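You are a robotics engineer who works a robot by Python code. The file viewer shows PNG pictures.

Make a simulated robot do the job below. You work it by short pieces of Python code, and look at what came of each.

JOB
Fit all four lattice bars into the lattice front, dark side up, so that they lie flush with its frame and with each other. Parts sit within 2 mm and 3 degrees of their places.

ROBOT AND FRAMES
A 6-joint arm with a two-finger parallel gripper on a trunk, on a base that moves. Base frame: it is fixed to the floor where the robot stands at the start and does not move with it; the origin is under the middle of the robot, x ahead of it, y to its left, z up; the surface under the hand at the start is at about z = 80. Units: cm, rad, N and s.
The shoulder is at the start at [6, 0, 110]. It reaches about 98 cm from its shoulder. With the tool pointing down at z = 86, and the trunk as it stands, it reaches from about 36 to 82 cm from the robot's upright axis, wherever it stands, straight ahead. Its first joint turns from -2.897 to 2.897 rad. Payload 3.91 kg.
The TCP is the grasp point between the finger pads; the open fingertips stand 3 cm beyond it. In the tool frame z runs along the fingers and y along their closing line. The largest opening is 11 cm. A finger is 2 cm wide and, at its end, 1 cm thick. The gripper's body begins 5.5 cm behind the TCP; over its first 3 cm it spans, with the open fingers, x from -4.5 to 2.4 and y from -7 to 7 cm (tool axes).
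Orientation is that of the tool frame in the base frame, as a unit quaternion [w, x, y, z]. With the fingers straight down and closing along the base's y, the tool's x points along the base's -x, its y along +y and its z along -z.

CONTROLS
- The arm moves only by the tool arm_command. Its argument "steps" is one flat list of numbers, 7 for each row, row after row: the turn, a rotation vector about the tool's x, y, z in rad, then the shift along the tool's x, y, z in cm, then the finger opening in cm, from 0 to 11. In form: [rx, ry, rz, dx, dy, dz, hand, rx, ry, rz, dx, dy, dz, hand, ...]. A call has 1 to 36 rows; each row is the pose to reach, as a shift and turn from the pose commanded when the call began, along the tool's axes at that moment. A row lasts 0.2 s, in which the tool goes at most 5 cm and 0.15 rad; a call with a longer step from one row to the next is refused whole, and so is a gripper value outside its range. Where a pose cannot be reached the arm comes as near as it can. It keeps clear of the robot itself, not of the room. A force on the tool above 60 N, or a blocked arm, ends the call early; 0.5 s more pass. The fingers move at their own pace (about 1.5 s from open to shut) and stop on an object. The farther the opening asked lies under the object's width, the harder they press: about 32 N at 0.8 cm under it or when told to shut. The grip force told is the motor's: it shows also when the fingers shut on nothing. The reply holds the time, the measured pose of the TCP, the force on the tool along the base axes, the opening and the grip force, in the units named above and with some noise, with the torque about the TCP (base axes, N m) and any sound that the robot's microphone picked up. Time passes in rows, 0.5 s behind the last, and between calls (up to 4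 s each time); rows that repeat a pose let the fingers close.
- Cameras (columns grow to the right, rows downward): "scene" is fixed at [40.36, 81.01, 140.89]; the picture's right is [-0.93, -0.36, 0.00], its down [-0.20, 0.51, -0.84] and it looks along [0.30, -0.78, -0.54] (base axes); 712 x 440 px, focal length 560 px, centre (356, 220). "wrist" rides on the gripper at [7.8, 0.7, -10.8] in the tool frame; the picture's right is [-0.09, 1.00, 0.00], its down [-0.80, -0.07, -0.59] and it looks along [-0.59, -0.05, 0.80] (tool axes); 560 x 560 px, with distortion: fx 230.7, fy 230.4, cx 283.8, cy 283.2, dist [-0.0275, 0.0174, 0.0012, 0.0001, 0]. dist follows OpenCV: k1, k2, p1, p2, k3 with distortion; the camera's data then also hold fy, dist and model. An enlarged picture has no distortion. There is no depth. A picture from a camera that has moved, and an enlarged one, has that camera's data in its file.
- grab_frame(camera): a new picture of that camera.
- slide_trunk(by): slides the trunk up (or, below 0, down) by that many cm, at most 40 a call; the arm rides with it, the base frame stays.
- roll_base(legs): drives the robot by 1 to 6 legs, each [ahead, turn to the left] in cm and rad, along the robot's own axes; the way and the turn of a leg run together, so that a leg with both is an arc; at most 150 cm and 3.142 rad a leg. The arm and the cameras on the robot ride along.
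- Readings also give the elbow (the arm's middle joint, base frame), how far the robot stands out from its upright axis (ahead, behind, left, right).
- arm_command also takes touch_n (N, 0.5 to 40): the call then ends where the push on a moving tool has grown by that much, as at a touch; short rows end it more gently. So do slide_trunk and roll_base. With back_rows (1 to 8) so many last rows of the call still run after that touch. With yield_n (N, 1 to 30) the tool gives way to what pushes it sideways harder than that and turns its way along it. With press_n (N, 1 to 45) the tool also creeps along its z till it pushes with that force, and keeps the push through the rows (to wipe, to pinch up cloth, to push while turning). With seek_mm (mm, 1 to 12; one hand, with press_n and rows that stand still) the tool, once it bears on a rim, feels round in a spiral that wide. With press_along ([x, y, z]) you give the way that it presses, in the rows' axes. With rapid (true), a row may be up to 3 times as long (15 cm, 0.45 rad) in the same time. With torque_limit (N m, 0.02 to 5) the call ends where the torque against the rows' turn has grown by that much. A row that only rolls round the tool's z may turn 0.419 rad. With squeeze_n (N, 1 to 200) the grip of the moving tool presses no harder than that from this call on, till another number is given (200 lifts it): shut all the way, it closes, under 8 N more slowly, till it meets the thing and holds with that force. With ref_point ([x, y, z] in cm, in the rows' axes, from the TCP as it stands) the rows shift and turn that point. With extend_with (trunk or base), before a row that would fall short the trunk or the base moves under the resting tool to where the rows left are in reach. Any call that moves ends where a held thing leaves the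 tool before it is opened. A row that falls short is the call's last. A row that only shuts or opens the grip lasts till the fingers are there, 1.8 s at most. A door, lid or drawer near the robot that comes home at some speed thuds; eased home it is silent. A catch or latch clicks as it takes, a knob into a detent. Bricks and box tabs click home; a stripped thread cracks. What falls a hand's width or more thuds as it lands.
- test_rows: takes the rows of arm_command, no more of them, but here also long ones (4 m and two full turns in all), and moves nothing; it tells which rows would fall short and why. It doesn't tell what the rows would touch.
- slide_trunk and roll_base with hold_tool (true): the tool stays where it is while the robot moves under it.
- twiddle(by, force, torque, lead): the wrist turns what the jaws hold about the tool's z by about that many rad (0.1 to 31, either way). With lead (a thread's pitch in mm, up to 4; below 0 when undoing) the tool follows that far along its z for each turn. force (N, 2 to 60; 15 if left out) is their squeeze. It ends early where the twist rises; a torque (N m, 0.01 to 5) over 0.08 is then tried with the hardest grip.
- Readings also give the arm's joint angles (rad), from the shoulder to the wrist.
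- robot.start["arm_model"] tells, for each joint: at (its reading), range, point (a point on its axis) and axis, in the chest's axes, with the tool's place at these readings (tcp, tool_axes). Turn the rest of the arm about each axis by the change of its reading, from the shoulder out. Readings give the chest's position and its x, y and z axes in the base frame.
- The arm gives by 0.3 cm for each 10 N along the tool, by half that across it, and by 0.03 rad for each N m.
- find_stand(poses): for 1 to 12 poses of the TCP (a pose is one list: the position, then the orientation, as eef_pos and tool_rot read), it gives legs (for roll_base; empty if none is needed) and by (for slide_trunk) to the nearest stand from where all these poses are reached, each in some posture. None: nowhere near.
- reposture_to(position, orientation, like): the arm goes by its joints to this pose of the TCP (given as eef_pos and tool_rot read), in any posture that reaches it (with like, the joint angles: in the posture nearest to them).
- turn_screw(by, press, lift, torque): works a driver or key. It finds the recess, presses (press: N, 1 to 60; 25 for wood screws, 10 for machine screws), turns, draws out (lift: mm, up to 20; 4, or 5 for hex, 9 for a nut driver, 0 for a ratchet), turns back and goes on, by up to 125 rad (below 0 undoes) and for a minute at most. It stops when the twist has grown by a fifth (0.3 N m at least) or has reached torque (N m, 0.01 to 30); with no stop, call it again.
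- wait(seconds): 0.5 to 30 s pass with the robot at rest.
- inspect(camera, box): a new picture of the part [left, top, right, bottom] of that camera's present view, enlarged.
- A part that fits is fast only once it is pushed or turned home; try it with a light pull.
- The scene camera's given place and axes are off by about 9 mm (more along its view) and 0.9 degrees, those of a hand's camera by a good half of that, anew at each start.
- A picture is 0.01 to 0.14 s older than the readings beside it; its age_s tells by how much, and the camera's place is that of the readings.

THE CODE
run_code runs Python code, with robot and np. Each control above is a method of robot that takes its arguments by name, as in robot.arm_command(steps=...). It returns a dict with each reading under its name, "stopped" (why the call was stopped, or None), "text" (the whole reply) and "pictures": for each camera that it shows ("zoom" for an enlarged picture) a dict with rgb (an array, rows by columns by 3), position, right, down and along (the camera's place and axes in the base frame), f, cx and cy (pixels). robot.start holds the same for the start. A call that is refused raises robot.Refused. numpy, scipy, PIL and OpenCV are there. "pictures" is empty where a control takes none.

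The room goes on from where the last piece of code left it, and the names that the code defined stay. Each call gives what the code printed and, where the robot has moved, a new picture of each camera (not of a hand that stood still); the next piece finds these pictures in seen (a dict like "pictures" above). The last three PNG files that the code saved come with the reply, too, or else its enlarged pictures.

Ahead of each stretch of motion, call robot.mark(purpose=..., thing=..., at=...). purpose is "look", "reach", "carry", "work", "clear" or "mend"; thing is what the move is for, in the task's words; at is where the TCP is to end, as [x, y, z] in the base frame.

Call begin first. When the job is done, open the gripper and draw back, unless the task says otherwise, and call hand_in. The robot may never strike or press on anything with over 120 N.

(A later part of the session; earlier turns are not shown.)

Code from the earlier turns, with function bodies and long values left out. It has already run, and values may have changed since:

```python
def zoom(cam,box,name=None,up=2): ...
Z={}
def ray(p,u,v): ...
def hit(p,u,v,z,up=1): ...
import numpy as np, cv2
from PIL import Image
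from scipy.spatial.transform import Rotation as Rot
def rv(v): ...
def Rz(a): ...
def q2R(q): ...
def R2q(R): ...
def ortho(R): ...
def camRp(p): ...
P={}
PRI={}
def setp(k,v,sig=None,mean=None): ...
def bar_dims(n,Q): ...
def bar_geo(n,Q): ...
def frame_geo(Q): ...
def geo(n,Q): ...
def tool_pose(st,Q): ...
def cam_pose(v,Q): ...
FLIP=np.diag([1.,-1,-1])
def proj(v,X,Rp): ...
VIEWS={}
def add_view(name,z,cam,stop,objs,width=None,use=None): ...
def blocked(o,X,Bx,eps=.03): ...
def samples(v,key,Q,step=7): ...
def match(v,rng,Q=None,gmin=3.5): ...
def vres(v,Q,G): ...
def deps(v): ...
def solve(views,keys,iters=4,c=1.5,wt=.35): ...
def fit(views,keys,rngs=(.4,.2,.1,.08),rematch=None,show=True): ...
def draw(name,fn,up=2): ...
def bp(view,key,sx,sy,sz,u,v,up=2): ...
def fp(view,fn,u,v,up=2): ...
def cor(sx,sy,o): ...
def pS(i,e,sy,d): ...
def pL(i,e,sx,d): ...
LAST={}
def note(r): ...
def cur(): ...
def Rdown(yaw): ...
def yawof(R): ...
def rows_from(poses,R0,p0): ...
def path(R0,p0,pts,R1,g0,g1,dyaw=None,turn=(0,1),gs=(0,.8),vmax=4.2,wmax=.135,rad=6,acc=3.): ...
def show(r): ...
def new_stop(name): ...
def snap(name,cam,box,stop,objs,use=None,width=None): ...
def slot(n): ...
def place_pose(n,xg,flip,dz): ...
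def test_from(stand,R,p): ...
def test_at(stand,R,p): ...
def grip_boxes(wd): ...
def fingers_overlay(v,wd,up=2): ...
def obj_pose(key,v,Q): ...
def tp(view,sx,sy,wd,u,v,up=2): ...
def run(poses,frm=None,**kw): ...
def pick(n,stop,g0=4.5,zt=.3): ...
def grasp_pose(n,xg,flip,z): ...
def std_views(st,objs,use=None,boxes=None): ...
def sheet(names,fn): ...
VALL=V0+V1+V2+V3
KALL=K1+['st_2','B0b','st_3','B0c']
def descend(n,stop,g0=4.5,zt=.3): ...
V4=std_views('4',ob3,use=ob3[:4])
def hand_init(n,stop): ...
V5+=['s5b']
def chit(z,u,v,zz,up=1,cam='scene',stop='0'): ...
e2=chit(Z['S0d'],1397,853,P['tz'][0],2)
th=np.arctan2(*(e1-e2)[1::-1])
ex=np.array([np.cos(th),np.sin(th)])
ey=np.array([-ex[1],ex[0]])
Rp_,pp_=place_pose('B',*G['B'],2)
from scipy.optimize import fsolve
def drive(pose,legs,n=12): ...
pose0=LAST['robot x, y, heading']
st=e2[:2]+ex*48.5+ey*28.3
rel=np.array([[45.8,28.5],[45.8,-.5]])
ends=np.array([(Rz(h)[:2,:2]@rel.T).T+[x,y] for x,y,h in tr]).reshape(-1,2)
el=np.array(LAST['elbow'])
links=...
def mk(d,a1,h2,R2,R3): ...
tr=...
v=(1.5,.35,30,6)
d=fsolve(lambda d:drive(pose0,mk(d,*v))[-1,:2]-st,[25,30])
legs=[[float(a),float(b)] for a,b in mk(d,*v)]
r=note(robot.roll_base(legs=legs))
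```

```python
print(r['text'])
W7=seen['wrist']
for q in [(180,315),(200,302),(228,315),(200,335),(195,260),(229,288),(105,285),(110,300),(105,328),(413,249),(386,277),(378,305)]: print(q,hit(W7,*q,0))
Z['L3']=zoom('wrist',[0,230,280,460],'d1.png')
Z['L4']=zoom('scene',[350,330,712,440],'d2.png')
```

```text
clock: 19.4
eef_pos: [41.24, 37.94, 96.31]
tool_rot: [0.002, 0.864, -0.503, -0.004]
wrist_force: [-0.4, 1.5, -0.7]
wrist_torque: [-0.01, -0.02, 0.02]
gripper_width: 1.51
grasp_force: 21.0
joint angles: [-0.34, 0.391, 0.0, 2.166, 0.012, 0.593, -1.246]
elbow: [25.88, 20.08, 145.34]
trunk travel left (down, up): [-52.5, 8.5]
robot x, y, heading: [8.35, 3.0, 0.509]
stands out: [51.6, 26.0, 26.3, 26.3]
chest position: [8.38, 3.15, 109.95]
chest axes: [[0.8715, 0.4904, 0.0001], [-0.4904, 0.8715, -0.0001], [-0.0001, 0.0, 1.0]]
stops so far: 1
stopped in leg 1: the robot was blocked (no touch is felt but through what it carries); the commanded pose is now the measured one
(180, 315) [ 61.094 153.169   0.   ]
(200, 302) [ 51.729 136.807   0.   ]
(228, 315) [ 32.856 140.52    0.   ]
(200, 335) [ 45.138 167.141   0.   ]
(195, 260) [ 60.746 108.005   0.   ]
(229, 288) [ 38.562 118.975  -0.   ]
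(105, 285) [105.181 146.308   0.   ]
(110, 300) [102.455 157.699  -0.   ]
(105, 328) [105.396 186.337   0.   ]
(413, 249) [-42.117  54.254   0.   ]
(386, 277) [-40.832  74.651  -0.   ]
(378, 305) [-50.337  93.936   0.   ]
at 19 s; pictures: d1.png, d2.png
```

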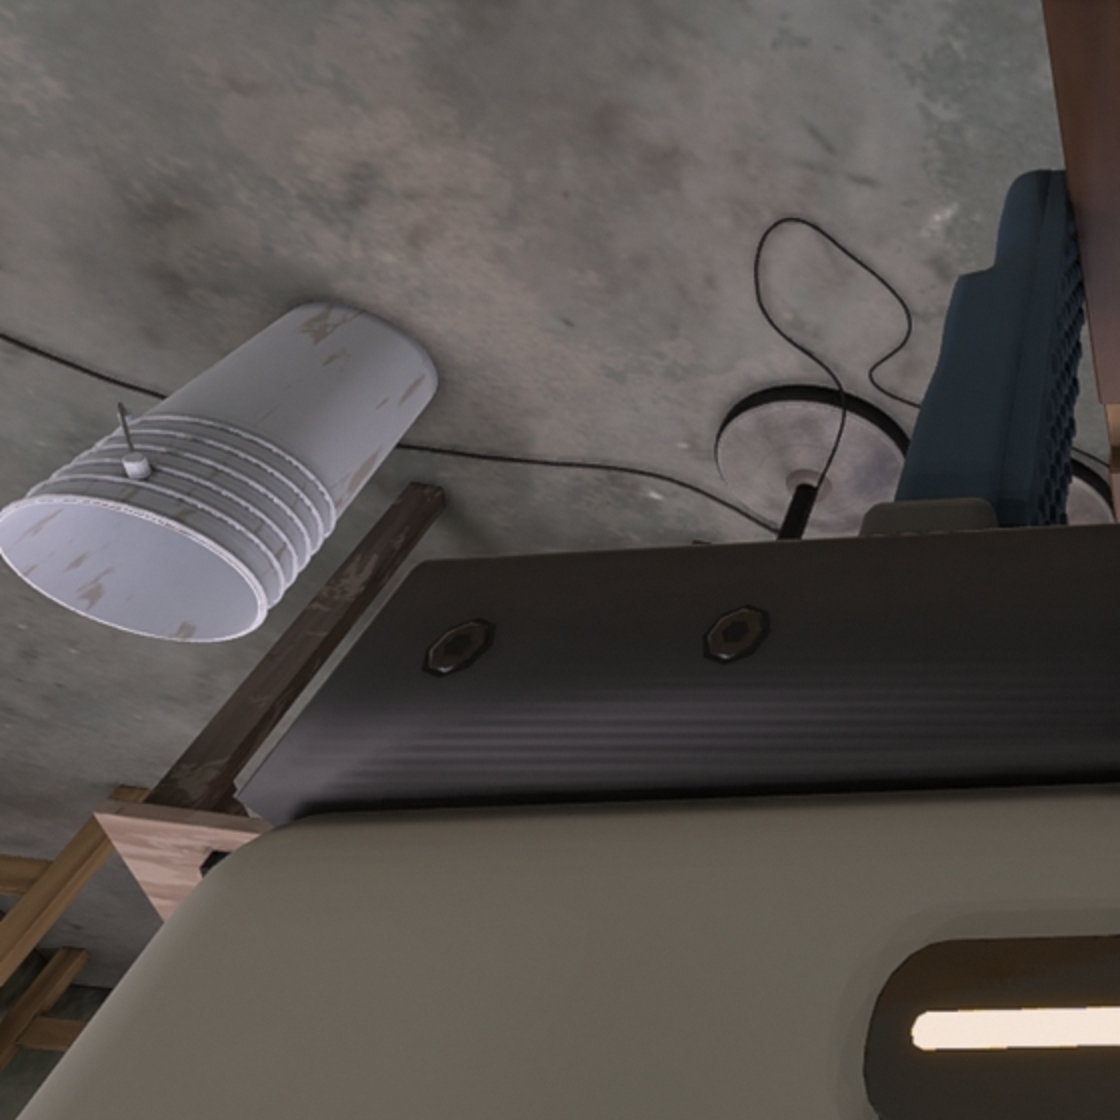

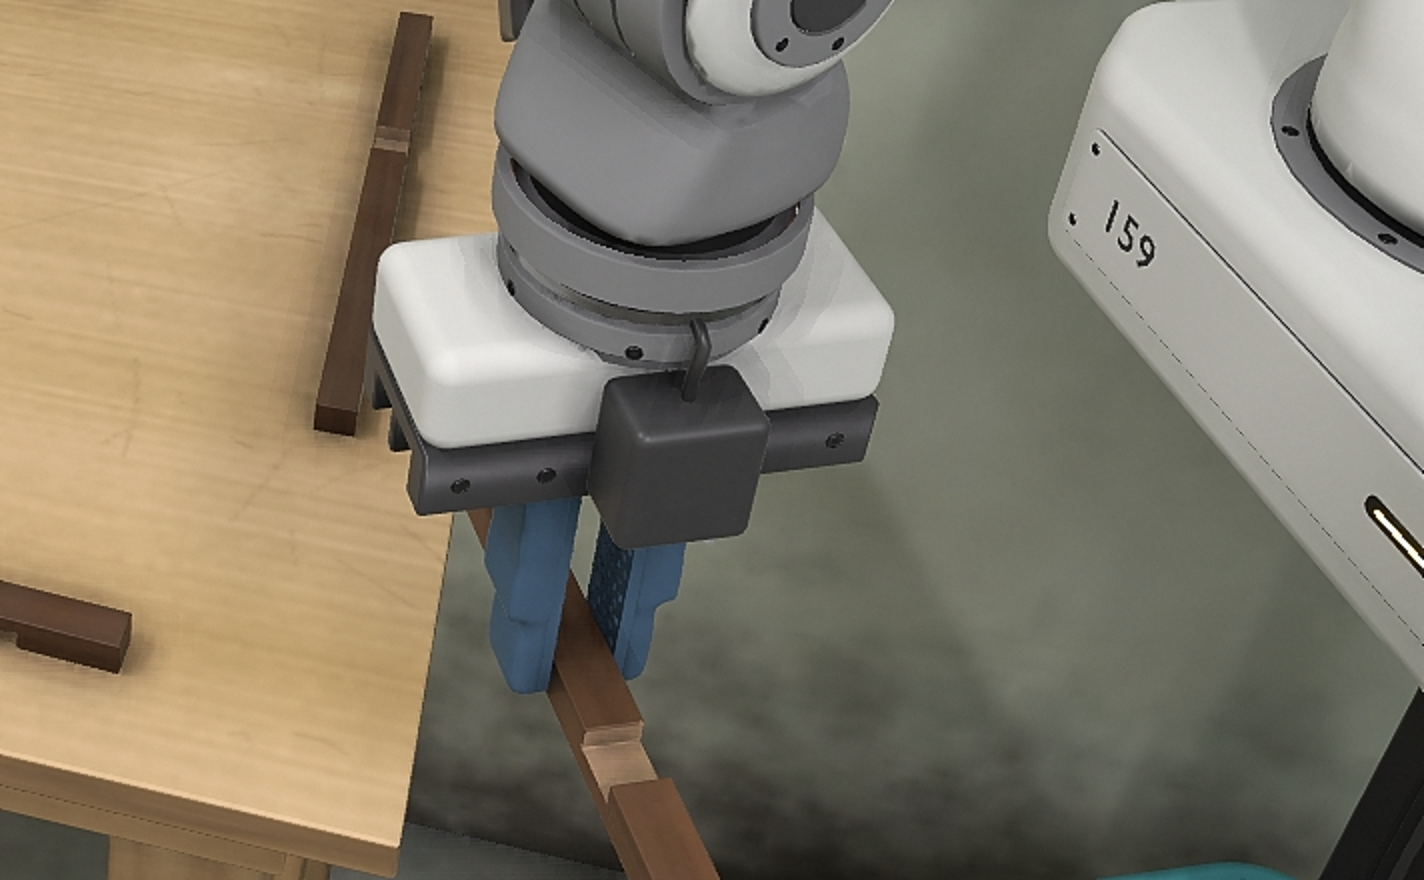

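```python
pose0=LAST['robot x, y, heading']
cn=np.array([[26,26.3],[26,-26.3],[-26,-26.3],[-26,26.3]])
obst=np.array([[50.7,27.9],[51,22.8],[55.7,28.4],[54.3,-13],[54.8,-18]]+[[53+3.3*t,23-36*t] for t in np.linspace(0,1,10)]+[[55.7+x*ex[0],28.4+x*ex[1]] for x in np.linspace(0,100,40)])
def clear(tr):
    wl=[];lg=[]
    for x,y,h in tr:
        R=Rz(h)[:2,:2]; c=cn@R.T+[x,y]; wl.append(((c-[-1.5,-32.65])@ey).min())
        o=abs((obst-[x,y])@R)-[26,26.3]; lg.append(np.linalg.norm(np.maximum(o,0),axis=1).min())
    return np.array(wl),np.array(lg)
def mk(d,s0,R1,h1,h2,R2,R3):
    a1=h1-pose0[2]; a2=h2-h1; a3=th-np.pi/2-h2
    return [[s0,0],[R1*a1,a1],[d[0],0],[R2*abs(a2),a2],[d[1],0],[R3*abs(a3),a3]]
for v in [(6,4,1.5,.3,30,6),(7,2,1.5,.3,30,8),(7,3,1.5,.25,28,8),(6,5,1.5,.2,28,10),(8,0,1.5,.25,28,8)]:
    d=fsolve(lambda d:drive(pose0,mk(d,*v))[-1,:2]-st,[25,30]); tr=drive(pose0,mk(d,*v),30); wl,lg=clear(tr)
    L=np.array([links@Rz(h).T+[x,y,0] for x,y,h in tr]).reshape(-1,3)
    print(v,d,'wall',wl[30:].min().round(1),'legs per leg',lg.reshape(6,30).min(1).round(1),'cam',np.linalg.norm(L-[40.4,81,141],axis=1).min().round(1),'ymax',max((cn@Rz(h)[:2,:2].T+[x,y])[:,1].max() for x,y,h in tr).round(1))
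```

```text
(6, 4, 1.5, 0.3, 30, 6) [23.677 46.721] wall 0.8 legs per leg [6.5 1.7 7.4 7.3 7.3 3.3] cam 3.9 ymax 108.8
(7, 2, 1.5, 0.3, 30, 8) [27.369 43.896] wall 0.8 legs per leg [5.7 1.8 7.4 7.6 9.8 4.5] cam 2.1 ymax 110.2
(7, 3, 1.5, 0.25, 28, 8) [30.408 42.988] wall 1.0 legs per leg [ 5.7  1.3  7.   7.3 11.8  4.4] cam 1.8 ymax 110.2
(6, 5, 1.5, 0.2, 28, 10) [33.806 38.669] wall 0.9 legs per leg [ 6.5  1.2  6.9  7.5 16.   5.5] cam 0.8 ymax 111.6
(8, 0, 1.5, 0.25, 28, 8) [32.197 43.537] wall 0.9 legs per leg [ 5.   2.   7.5  7.8 11.8  4.4] cam 1.6 ymax 110.2
at 19 s; pictures: none, as the robot has not moved
```

```python
from scipy.optimize import differential_evolution
obst=np.array([[50.7,27.9],[51,22.8],[55.7,28.4],[54.3,-13],[54.8,-18]]+[[52.1+3.2*t,23-36*t] for t in np.linspace(0,1,14)]+[[55.7+x*ex[0],28.4+x*ex[1]] for x in np.linspace(0,100,40)])
def L3(x): return [[x[0],x[1]],[x[2],x[3]],[x[4],1.5-pose0[2]-x[1]-x[3]]]
def cost(x,v=False):
    tr=drive(pose0,L3(x),14); wl,lg=clear(tr); rear=min((cn@Rz(h)[:2,:2].T+[a,b])[:,0].min() for a,b,h in tr)
    if v: print(np.round(L3(x),2).tolist(),'wall',wl.reshape(3,-1).min(1),'legs',lg.reshape(3,-1).min(1),'rear',rear,'end',tr[-1])
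    return -min(wl[14:].min(),lg.min()-.5)+5*max(0,-wl[:14].min()+.1)+max(0,-33-rear)+.4*(abs(x[1])+abs(x[3]))+.01*(abs(x[2])+x[0])
o=differential_evolution(cost,[(2,12),(-.6,.2),(-25,0),(-1.2,0),(0,20)],seed=1,maxiter=60,popsize=12,tol=1e-3); cost(o.x,True)
cost([8,0,-11,-.9,5],True); cost([9,-.1,-11,-.8,5],True);
```

```text
[[11.94, -0.45], [-21.25, -0.3], [17.14, 1.75]] wall [0.792 7.073 5.573] legs [6.145 7.226 6.084] rear -33.000000005725184 end [10.836 17.143  1.5  ]
[[8.0, 0.0], [-11.0, -0.9], [5.0, 1.89]] wall [0.249 2.835 1.629] legs [3.761 5.307 8.582] rear -29.37973626395413 end [8.368 8.531 1.5  ]
[[9.0, -0.1], [-11.0, -0.8], [5.0, 1.89]] wall [0.371 3.36  2.155] legs [4.13  5.866 7.529] rear -28.394684121505854 end [9.353 9.149 1.5  ]
at 19 s; pictures: none, as the robot has not moved
```

```python
x3=[12,-.45,-19.5,-.3,15]; cost(x3,True)
p1=drive(pose0,L3(x3),40)[-1]
def mk2(d,h2=.25,R2=32,R3=8):
    a2=h2-p1[2]; a3=th-np.pi/2-h2
    return [[d[0],0],[R2*abs(a2),a2],[d[1],0],[R3*abs(a3),a3]]
d=fsolve(lambda d:drive(p1,mk2(d),40)[-1,:2]-st,[25,30]); tr=drive(p1,mk2(d),30); print(mk2(d),clear(tr)[1].reshape(4,30).min(1))
legs=[[float(a),float(b)] for a,b in L3(x3)+mk2(d)[:2]]; print(legs,'expect',drive(pose0,legs,40)[-1])
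robot.mark(purpose='mend',thing='long lattice bar with both notches up',at=[float(x) for x in pp_])
r=note(robot.roll_base(legs=legs)); show(r)
```

```text
[[12.0, -0.45], [-19.5, -0.3], [15.0, 1.74]] wall [0.791 6.925 5.029] legs [6.144 7.108 6.017] rear -31.09981088169237 end [11.083 15.862  1.5  ]
[[np.float64(19.054417555595865), 0], [np.float64(40.00000000000003), np.float64(-1.2500000000000009)], [np.float64(45.81179788448089), 0], [np.float64(13.836665380063769), np.float64(-1.7295831725079711)]] [12.372 11.828 11.828  4.393]
[[12.0, -0.45], [-19.5, -0.3], [15.0, 1.741], [19.054417555595865, 0.0], [40.00000000000003, -1.2500000000000009]] expect [36.429 63.607  0.25 ]
{'stopped': None, 'clock': 31.7, 'eef_pos': [76.46, 91.33, 96.24], 'tool_rot': [0.002, 0.791, -0.612, -0.004], 'wrist_force': [-0.4, -0.8, -0.4], 'wrist_torque': [-0.01, 0.0, 0.02], 'gripper_width': 1.51, 'grasp_force': 21.2, 'joint angles': [-0.339, 0.389, 0.0, 2.168, 0.01, 0.592, -1.246], 'robot x, y, heading': [35.37, 66.29, 0.247], 'chest position': [35.56, 66.58, 109.96]}
['stops so far: 1', 'cut short: leg 5']
at 32 s; pictures: scene, wrist
```

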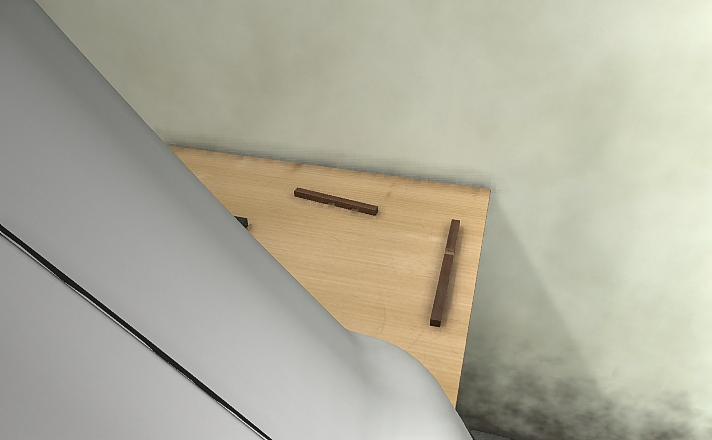

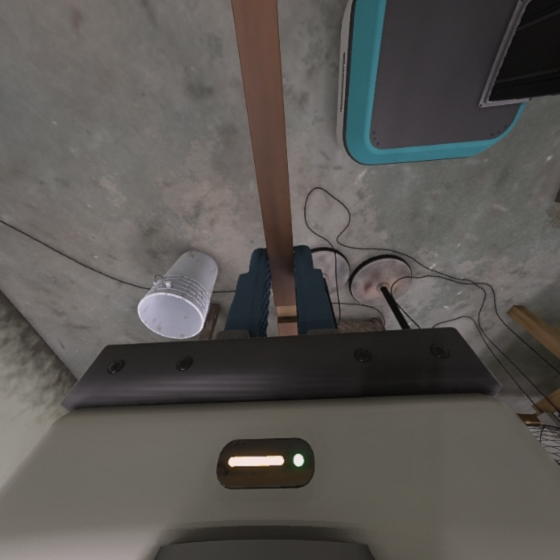

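```python
print(r['text'])
pose0=LAST['robot x, y, heading']
def mk3(d,R3=9):
    a3=th-np.pi/2-(pose0[2]+d[1]); return [[d[0],d[1]],[R3*abs(a3),a3]]
d=fsolve(lambda d:drive(pose0,mk3(d),40)[-1,:2]-st,[45,-.05]); legs=[[float(a),float(b)] for a,b in mk3(d)]; tr=drive(pose0,legs,30)
print(legs,clear(tr)[1].reshape(2,30).min(1),tr[-1])
robot.mark(purpose='carry',thing='long lattice bar with both notches up',at=[float(x) for x in pp_])
r=note(robot.roll_base(legs=legs)); show(r)
w=new_stop('8')
```

```text
clock: 31.7
eef_pos: [76.46, 91.33, 96.24]
tool_rot: [0.002, 0.791, -0.612, -0.004]
wrist_force: [-0.4, -0.8, -0.4]
wrist_torque: [-0.01, 0.0, 0.02]
gripper_width: 1.51
grasp_force: 21.2
joint angles: [-0.339, 0.389, 0.0, 2.168, 0.01, 0.592, -1.246]
elbow: [57.14, 78.43, 145.71]
trunk travel left (down, up): [-52.5, 8.5]
robot x, y, heading: [35.37, 66.29, 0.247]
stands out: [51.5, 26.0, 26.3, 26.3]
chest position: [35.56, 66.58, 109.96]
chest axes: [[0.9693, 0.246, 0.0001], [-0.246, 0.9693, 0.0], [-0.0001, 0.0, 1.0]]
stops so far: 1
cut short: leg 5
[[45.878595782016404, -0.0693217467414357], [14.915352831898819, -1.6572614257665355]] [14.649  4.954] [90.764 67.917 -1.48 ]
{'stopped': None, 'clock': 39.5, 'eef_pos': [114.22, 24.31, 96.21], 'tool_rot': [0.001, -0.053, 0.999, 0.004], 'wrist_force': [1.1, -0.5, -0.4], 'wrist_torque': [-0.01, 0.0, -0.03], 'gripper_width': 1.51, 'grasp_force': 21.2, 'joint angles': [-0.333, 0.389, 0.0, 2.168, 0.01, 0.59, -1.25], 'robot x, y, heading': [95.96, 68.81, -1.47], 'chest position': [95.61, 68.57, 110.03]}
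['stops so far: 1']
stop 8 [114.358  24.348  96.161] yaw -3.0343 z [ 0.003  0.008 -1.   ] vs readings [ 0.138  0.038 -0.049] [ 0.    -0.001  0.001]
at 39 s; pictures: scene, wrist
```

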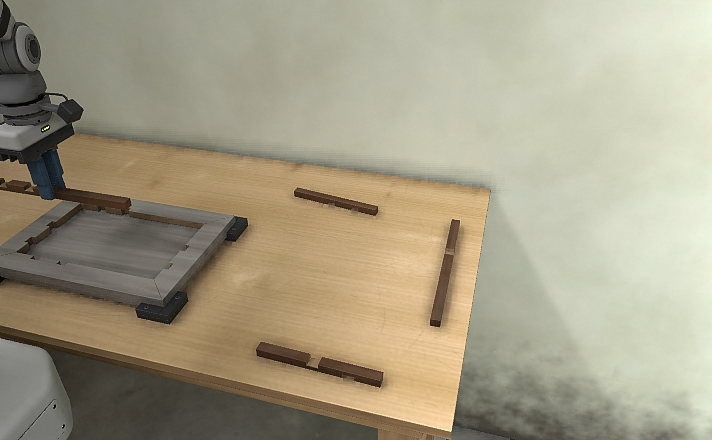

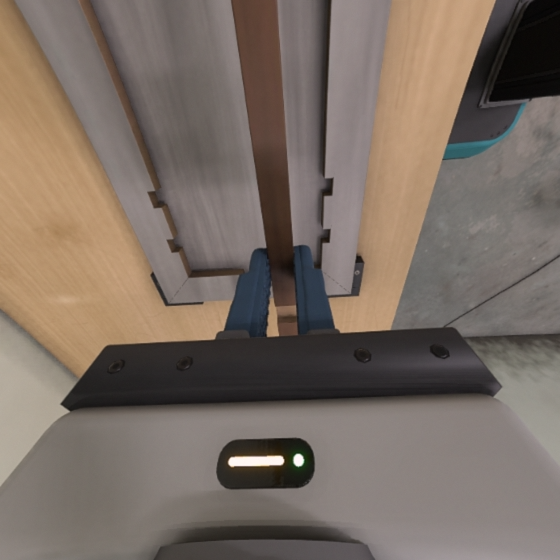

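```python
ob8=['A0','Bh','C0','D0','F']
PRI['st_8']=(np.zeros(6),np.array([.003,.003,.004,.15,.15,.1]))
V8=std_views('8',ob8,use=['Bh','F'],boxes={'a':[190,10,410,230],'b':[230,160,400,330],'c':[120,150,290,320],'d':[40,10,280,250]})
for k,b in {'a':[0,165,140,251],'b':[0,215,118,288],'c':[125,215,255,315]}.items(): snap('s8'+k,'scene',b,'8',ob8,use=['Bh','F']); V8.append('s8'+k)
VALL+=V4+V5; KALL+=['st_4','st_5','Bh']
_=fit(V8,['st_8'],rngs=(.5,.3,.15))
VALL+=V8; KALL+=['st_8']
_=fit(VALL,KALL,rngs=(.15,.08),rematch=V8)
sheet(V8[:4],'d1.png'); _=draw('s8a','d2.png')
```

```text
st_8 [-0.001 -0.002  0.     0.112 -0.016 -0.091] +- [0.001 0.001 0.001 0.02  0.017 0.012]
{'w8a': (113, 0.48), 'w8b': (137, 0.31), 'w8c': (107, 0.42), 'w8d': (68, 0.4), 's8a': (206, 0.23), 's8b': (151, 0.17), 's8c': (113, 0.16)}
sc [-0.008  0.002  0.001  0.11   0.464  1.456] +- [0.001 0.002 0.001 0.203 0.101 0.19 ]
wc [ 0.001  0.001 -0.006  0.012  0.016  0.515] +- [0.002 0.002 0.002 0.047 0.034 0.091]
st_0 [ 0.001  0.003  0.    -0.04   0.017 -0.021] +- [0.002 0.002 0.001 0.054 0.054 0.053]
tz [79.866] +- [0.095]
bd [28.216 18.185  1.596  1.328  1.715] +- [0.059 0.041 0.005 0.01  0.015]
np [ 8.835  3.632  4.6   -0.61 ] +- [0.025 0.016 0.022 0.019]
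fd [13.331  8.309  4.023  0.841  1.65 ] +- [0.031 0.02  0.013 0.012 0.021]
A0 [53.049  4.153 -1.461] +- [0.039 0.052 0.002]
B0 [63.891 -4.793 -1.358] +- [0.034 0.052 0.002]
C0 [79.09  -8.895  3.082] +- [0.049 0.063 0.003]
D0 [64.62  31.717 -3.092] +- [0.082 0.072 0.003]
F [109.337  19.86   82.869   0.088  -0.      0.   ] +- [0.113 0.113 0.121 0.002 0.    0.   ]
st_1 [-0.001  0.001  0.    -0.016 -0.053  0.032] +- [0.002 0.002 0.001 0.032 0.036 0.034]
T [0.955 0.071 2.984] +- [0.02  0.021 0.074]
st_2 [-0.     0.    -0.001  0.013  0.015  0.043] +- [0.002 0.002 0.002 0.029 0.034 0.033]
B0b [64.063 -0.626 -1.446] +- [0.034 0.055 0.003]
st_3 [-0.    -0.    -0.     0.061  0.036 -0.002] +- [0.002 0.002 0.002 0.03  0.038 0.034]
B0c [63.891 -0.696 -1.444] +- [0.033 0.05  0.003]
st_4 [-0.001 -0.     0.     0.034  0.002 -0.019] +- [0.002 0.002 0.002 0.029 0.037 0.036]
st_5 [-0.001 -0.001  0.    -0.055 -0.018 -0.022] +- [0.002 0.003 0.002 0.031 0.038 0.037]
Bh [-0.44   0.004  3.267  3.142 -0.    -0.004] +- [0.055 0.019 0.093 0.003 0.006 0.002]
st_8 [ 0.     0.     0.     0.02   0.012 -0.015] +- [0.002 0.002 0.002 0.118 0.119 0.069]
{'sC': (145, 0.14), 'sAB1': (258, 0.21), 'sAB2': (190, 0.14), 'sF1': (107, 0.14), 'sF2': (151, 0.24), 'sF3': (129, 0.15), 'sD': (163, 0.21), 'W0': (241, 0.22), 'W0b': (82, 0.36), 'w1a': (67, 0.36), 'w1b': (136, 0.29), 'w1c': (153, 0.33), 'w1d': (137, 0.3), 'f1': (36, 0.19), 'f1s': (24, 0.18), 's2a': (249, 0.16), 's2b': (254, 0.18), 'w2a': (44, 0.08), 'w2c': (108, 0.26), 'w2d': (100, 0.18), 'w3a': (69, 0.24), 'w3b': (109, 0.26), 'w3c': (161, 0.31), 'w3d': (120, 0.32), 's3b': (253, 0.15), 'w4a': (46, 0.1), 'w4b': (79, 0.17), 'w4c': (136, 0.29), 'w4d': (62, 0.23), 'w5a': (67, 0.19), 'w5b': (61, 0.24), 'w5c': (132, 0.26), 'w5d': (58, 0.27), 's5b': (225, 0.17),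 'w8a': (113, 0.21), 'w8b': (138, 0.14), 'w8c': (106, 0.19), 'w8d': (68, 0.2), 's8a': (204, 0.12), 's8b': (151, 0.21), 's8c': (113, 0.23)}
at 39 s; pictures: d1.png, d2.png
```

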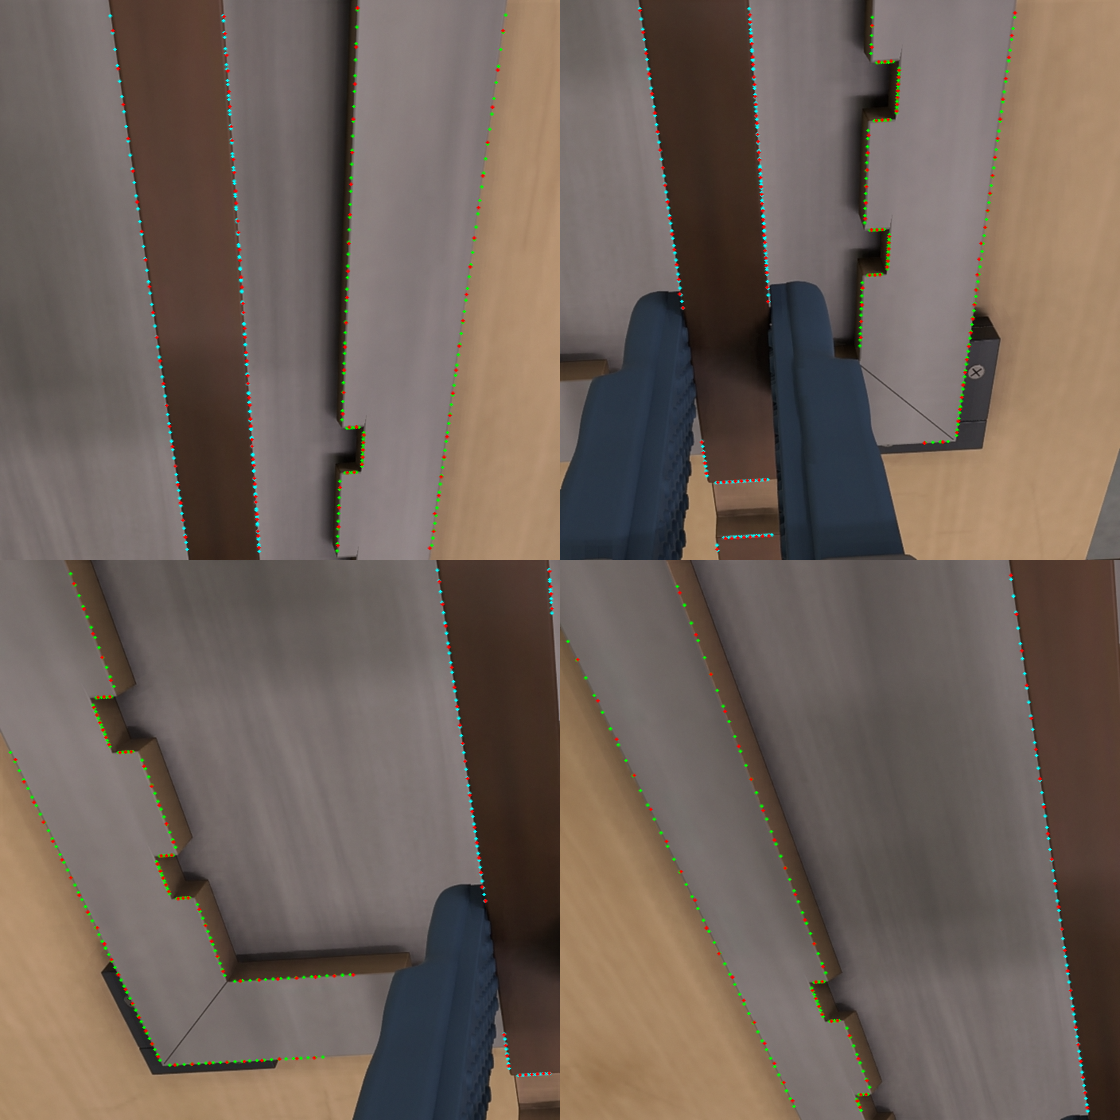

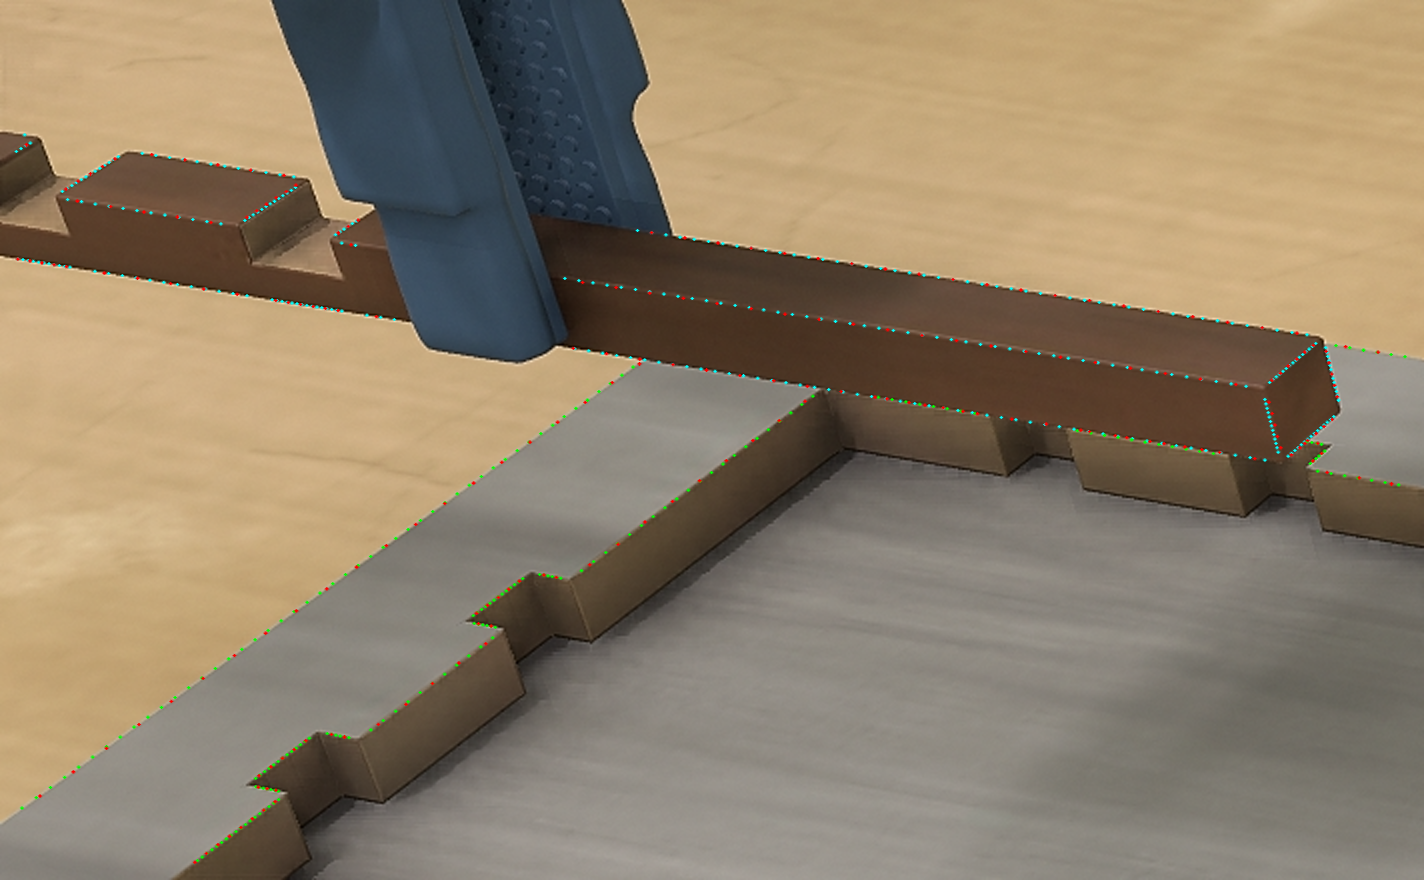

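```python
def slot_pose(n,dz,off=(0,0,0)):
    xy,a=slot(n); RF,pF=obj_pose('F',None,P)
    return RF@Rz(a+off[2]),pF+RF@np.array([xy[0]+off[0],xy[1]+off[1],dz])
def tool_for(n,dz,off=(0,0,0),hk=None):
    Rb,pb=slot_pose(n,dz,off); q=P[hk or n+'h']; Rh=FLIP@Rz(q[3])@rv([q[4],q[5],0])
    R=Rb@Rh.T; return R,pb-R@q[:3]
def err(n,stop,hk=None):
    Rb,pb=obj_pose(hk or n+'h',{'stop':stop},P); Rs,ps=slot_pose(n,0); L=bar_dims(n,P)[0]
    E=[Rs.T@(pb+Rb@np.array([s*L/2,0,0])-ps)-[s*L/2,0,0] for s in(1,-1)]
    print('ERR mm (along,across,bottom over frame top): notched end',np.round(E[0]*10,2),' plain end',np.round(E[1]*10,2),' rot',Rot.from_matrix(Rs.T@Rb).as_rotvec().round(4))
    return E
R0,p0=tool_pose('8',P); R1,p1=tool_for('B',.6); print(p0,p1)
robot.mark(purpose='carry',thing='long lattice bar with both notches up',at=[float(x) for x in tool_for('B',-1.35)[1]])
r=run(path(R0,p0,[p1+[0,0,3.5],p1],R1,0,0,turn=(0,.7),vmax=2.2,rad=3,acc=3),frm=(R0,p0))
def hover_views(st,objs,use,wb=None,sb=None):
    w=new_stop(st); PRI['st_'+st]=(np.zeros(6),np.array([.003,.003,.004,.15,.15,.1]))
    V=std_views(st,objs,use=use,boxes=wb or {'a':[200,10,440,250],'b':[230,200,390,360],'c':[70,190,250,370],'d':[10,20,270,280]})
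    for k,b in (sb or {'a':[0,205,118,278],'b':[85,225,203,298]}).items(): snap('s'+st+k,'scene',b,st,objs,use=use); V.append('s'+st+k)
    return V
V9=hover_views('9',ob8,['Bh','F'])
_=fit(V9,['st_9'],rngs=(.3,.15,.08)); err('B','9')
sheet(V9[:4],'d1.png'); _=draw(V9[4],'d2.png'); _=draw(V9[5],'d3.png')
```

```text
[114.378  24.36   96.146] [108.505  24.398  86.737]
{'stopped': None, 'clock': 41.6, 'eef_pos': [108.46, 24.48, 86.81], 'tool_rot': [0.001, -0.043, 0.999, 0.001], 'wrist_force': [-0.1, 0.2, -0.4], 'wrist_torque': [-0.01, 0.0, -0.01], 'gripper_width': 1.51, 'grasp_force': 21.0, 'joint angles': [-0.204, 0.579, 0.0, 2.25, 0.0, 0.311, -1.351], 'robot x, y, heading': [95.96, 68.82, -1.47], 'chest position': [95.6, 68.57, 110.04]}
["joints allow a turn about the tool's z of: [4.363, -1.571]", 'stops so far: 1']
stop 9 [108.463  24.286  86.671] yaw -3.0553 z [ 0.001 -0.001 -1.   ] vs readings [ 0.003 -0.194 -0.139] [-0.003  0.001  0.   ]
st_9 [0.001 0.001 0.    0.048 0.051 0.02 ] +- [0.001 0.001 0.001 0.018 0.009 0.008]
{'w9a': (105, 0.24), 'w9b': (102, 0.11), 'w9c': (48, 0.3), 'w9d': (40, 0.21), 's9a': (210, 0.17), 's9b': (222, 0.15)}
ERR mm (along,across,bottom over frame top): notched end [ 0.14 -0.84  6.13]  plain end [ 0.14 -0.41  4.98]  rot [-0.    -0.004 -0.002]
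at 42 s; pictures: scene, wrist, d1.png, d2.png, d3.png
```

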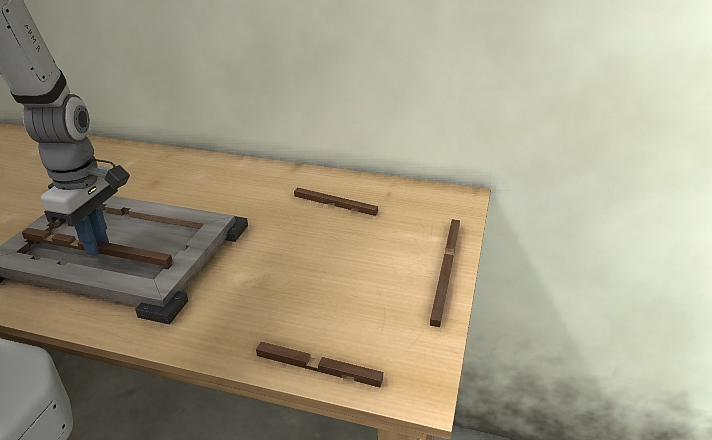

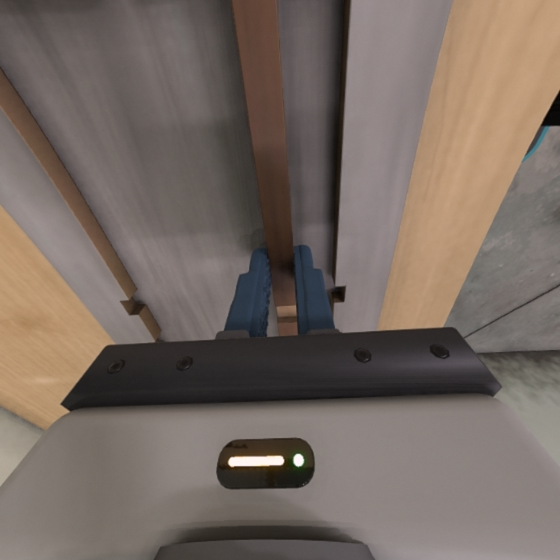

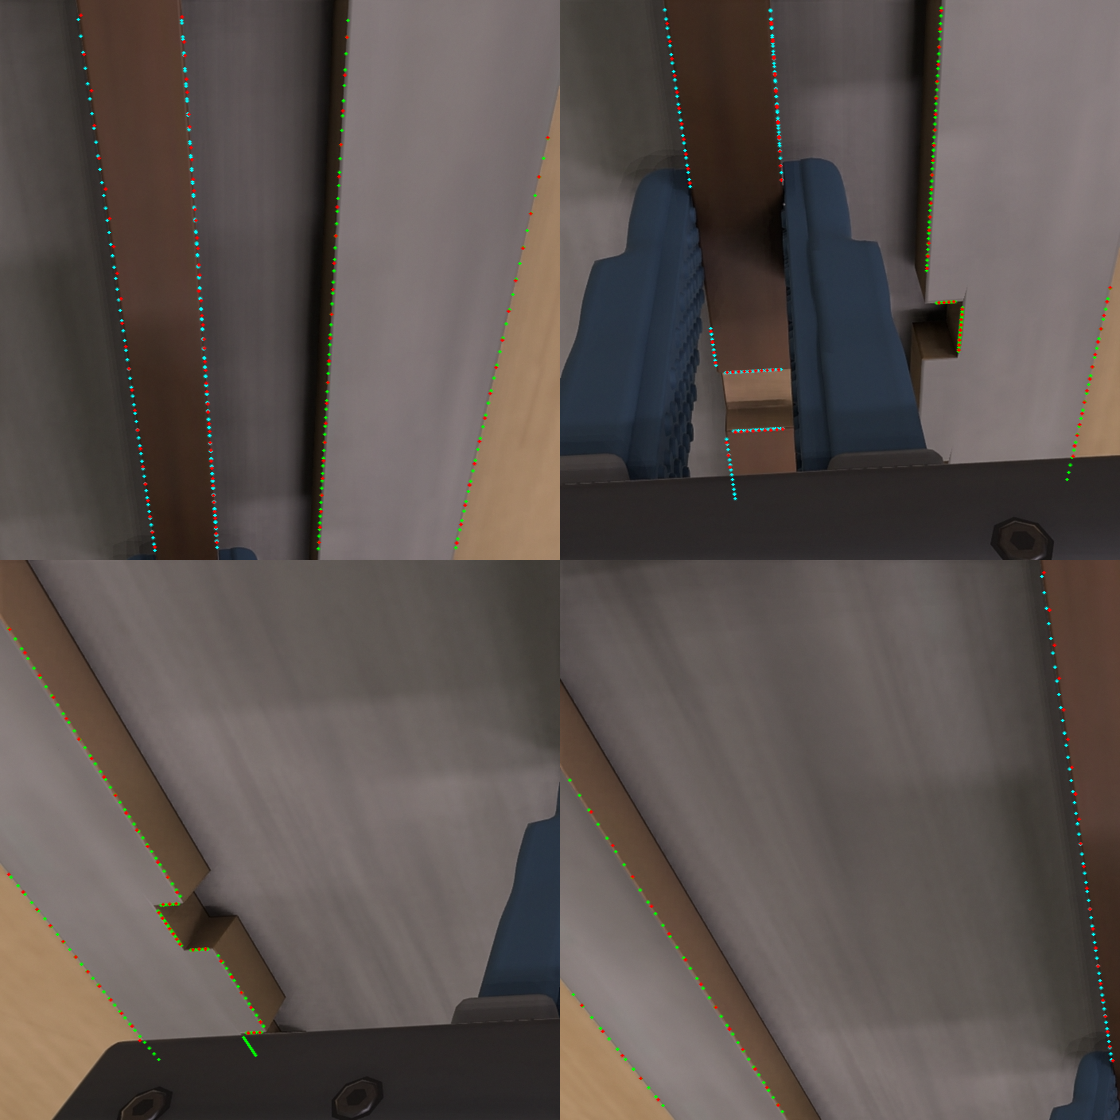

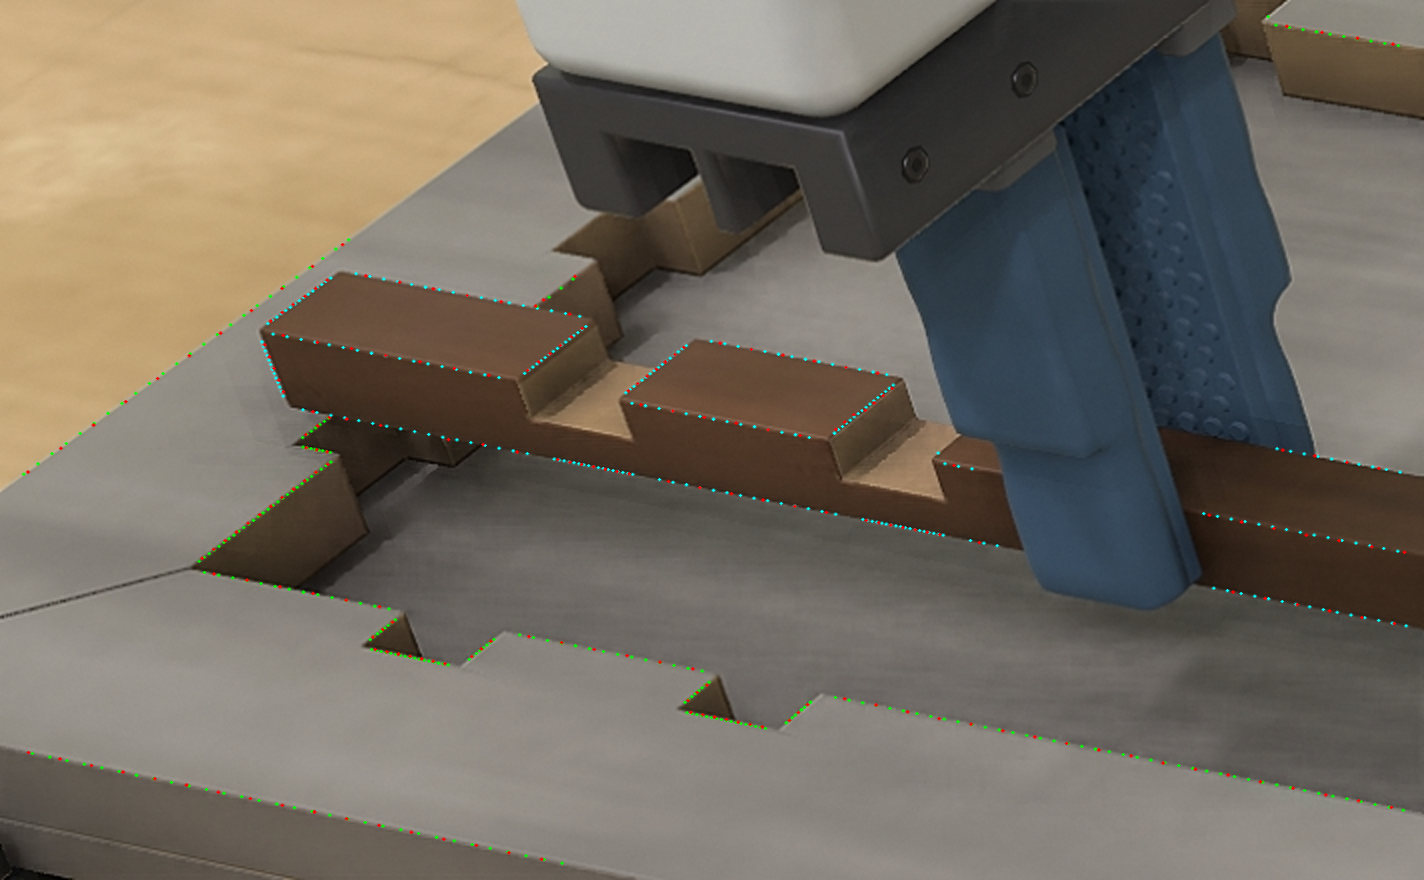

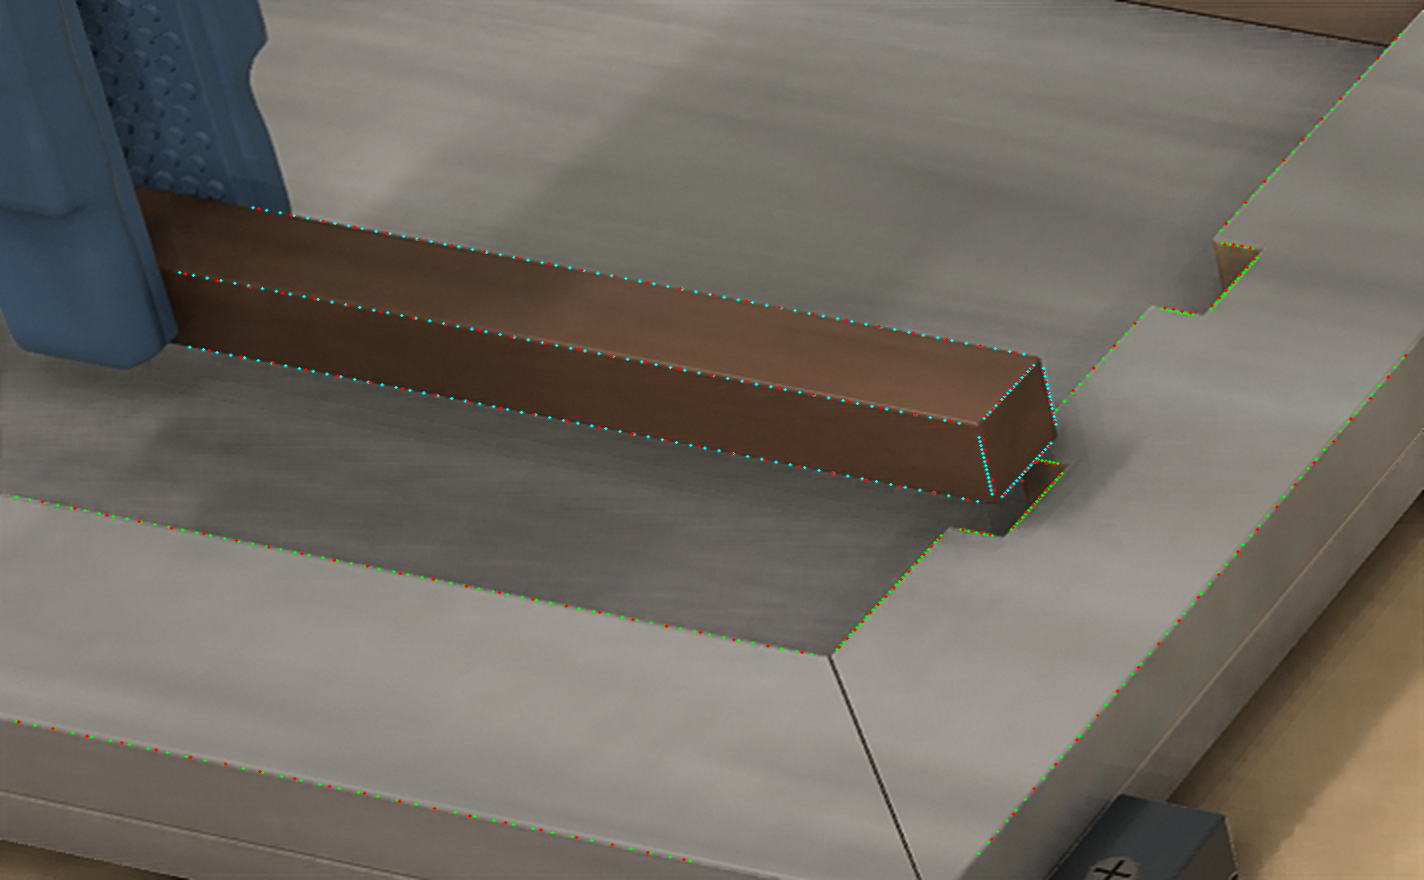

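```python
VALL+=V9; KALL+=['st_9']
C=fit(VALL,KALL,rngs=(.08,),rematch=V9,show=False)
for k in('bd','np','fd','F','Bh','st_9'): print(k,P[k])
err('B','9')
R0,p0=tool_pose('9',P); R1,p1=tool_for('B',.17); print(p1-p0,Rot.from_matrix(R1@R0.T).as_rotvec())
ps=[(R1,np.array([p1[0],p1[1],.5*(p0[2]+p1[2])]),0),(R1,p1,0)]
r=run(ps,frm=(R0,p0))
V10=hover_views('10',ob8,['Bh','F'])
_=fit(V10,['st_10'],rngs=(.2,.1,.08)); err('B','10')
Image.fromarray(cv2.resize(VIEWS[V10[4]]['rgb'],None,fx=2,fy=2,interpolation=cv2.INTER_CUBIC)).save('d2.png'); Image.fromarray(cv2.resize(VIEWS[V10[5]]['rgb'],None,fx=2,fy=2,interpolation=cv2.INTER_CUBIC)).save('d3.png')
```

```text
bd [28.204 18.178  1.595  1.329  1.716]
np [ 8.833  3.631  4.6   -0.611]
fd [13.325  8.308  4.022  0.839  1.647]
F [109.327  19.842  82.857   0.089  -0.     -0.   ]
Bh [-0.445  0.002  3.273  3.142 -0.    -0.004]
st_9 [0.    0.001 0.    0.035 0.034 0.012]
ERR mm (along,across,bottom over frame top): notched end [ 0.16 -0.9   6.08]  plain end [ 0.16 -0.38  4.97]  rot [-0.    -0.004 -0.002]
[-0.008  0.062 -0.381] [-0.     0.004  0.002]
{'stopped': None, 'clock': 42.4, 'eef_pos': [108.29, 24.65, 86.43], 'tool_rot': [-0.004, -0.043, 0.999, -0.001], 'wrist_force': [-0.6, -0.6, -0.2], 'wrist_torque': [0.01, -0.02, -0.02], 'gripper_width': 1.51, 'grasp_force': 21.6, 'joint angles': [-0.211, 0.588, 0.0, 2.255, -0.031, 0.298, -1.314], 'robot x, y, heading': [95.96, 68.82, -1.47], 'chest position': [95.61, 68.57, 110.03]}
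["joints allow a turn about the tool's z of: [4.363, -1.571]", 'stops so far: 1']
stop 10 [108.474  24.497  86.405] yaw -3.0551 z [-0.01  -0.002 -1.   ] vs readings [ 0.184 -0.153 -0.025] [-0.     0.002  0.   ]
st_10 [-0.    -0.001 -0.     0.051  0.039 -0.136] +- [0.001 0.001 0.001 0.018 0.008 0.009]
{'w10a': (105, 0.21), 'w10b': (96, 0.11), 'w10c': (40, 0.36), 'w10d': (39, 0.45), 's10a': (203, 0.17), 's10b': (220, 0.14)}
ERR mm (along,across,bottom over frame top): notched end [0.32 1.1  0.64]  plain end [0.32 1.72 2.09]  rot [-0.002  0.005 -0.002]
at 42 s; pictures: scene, wrist, d2.png, d3.png
```

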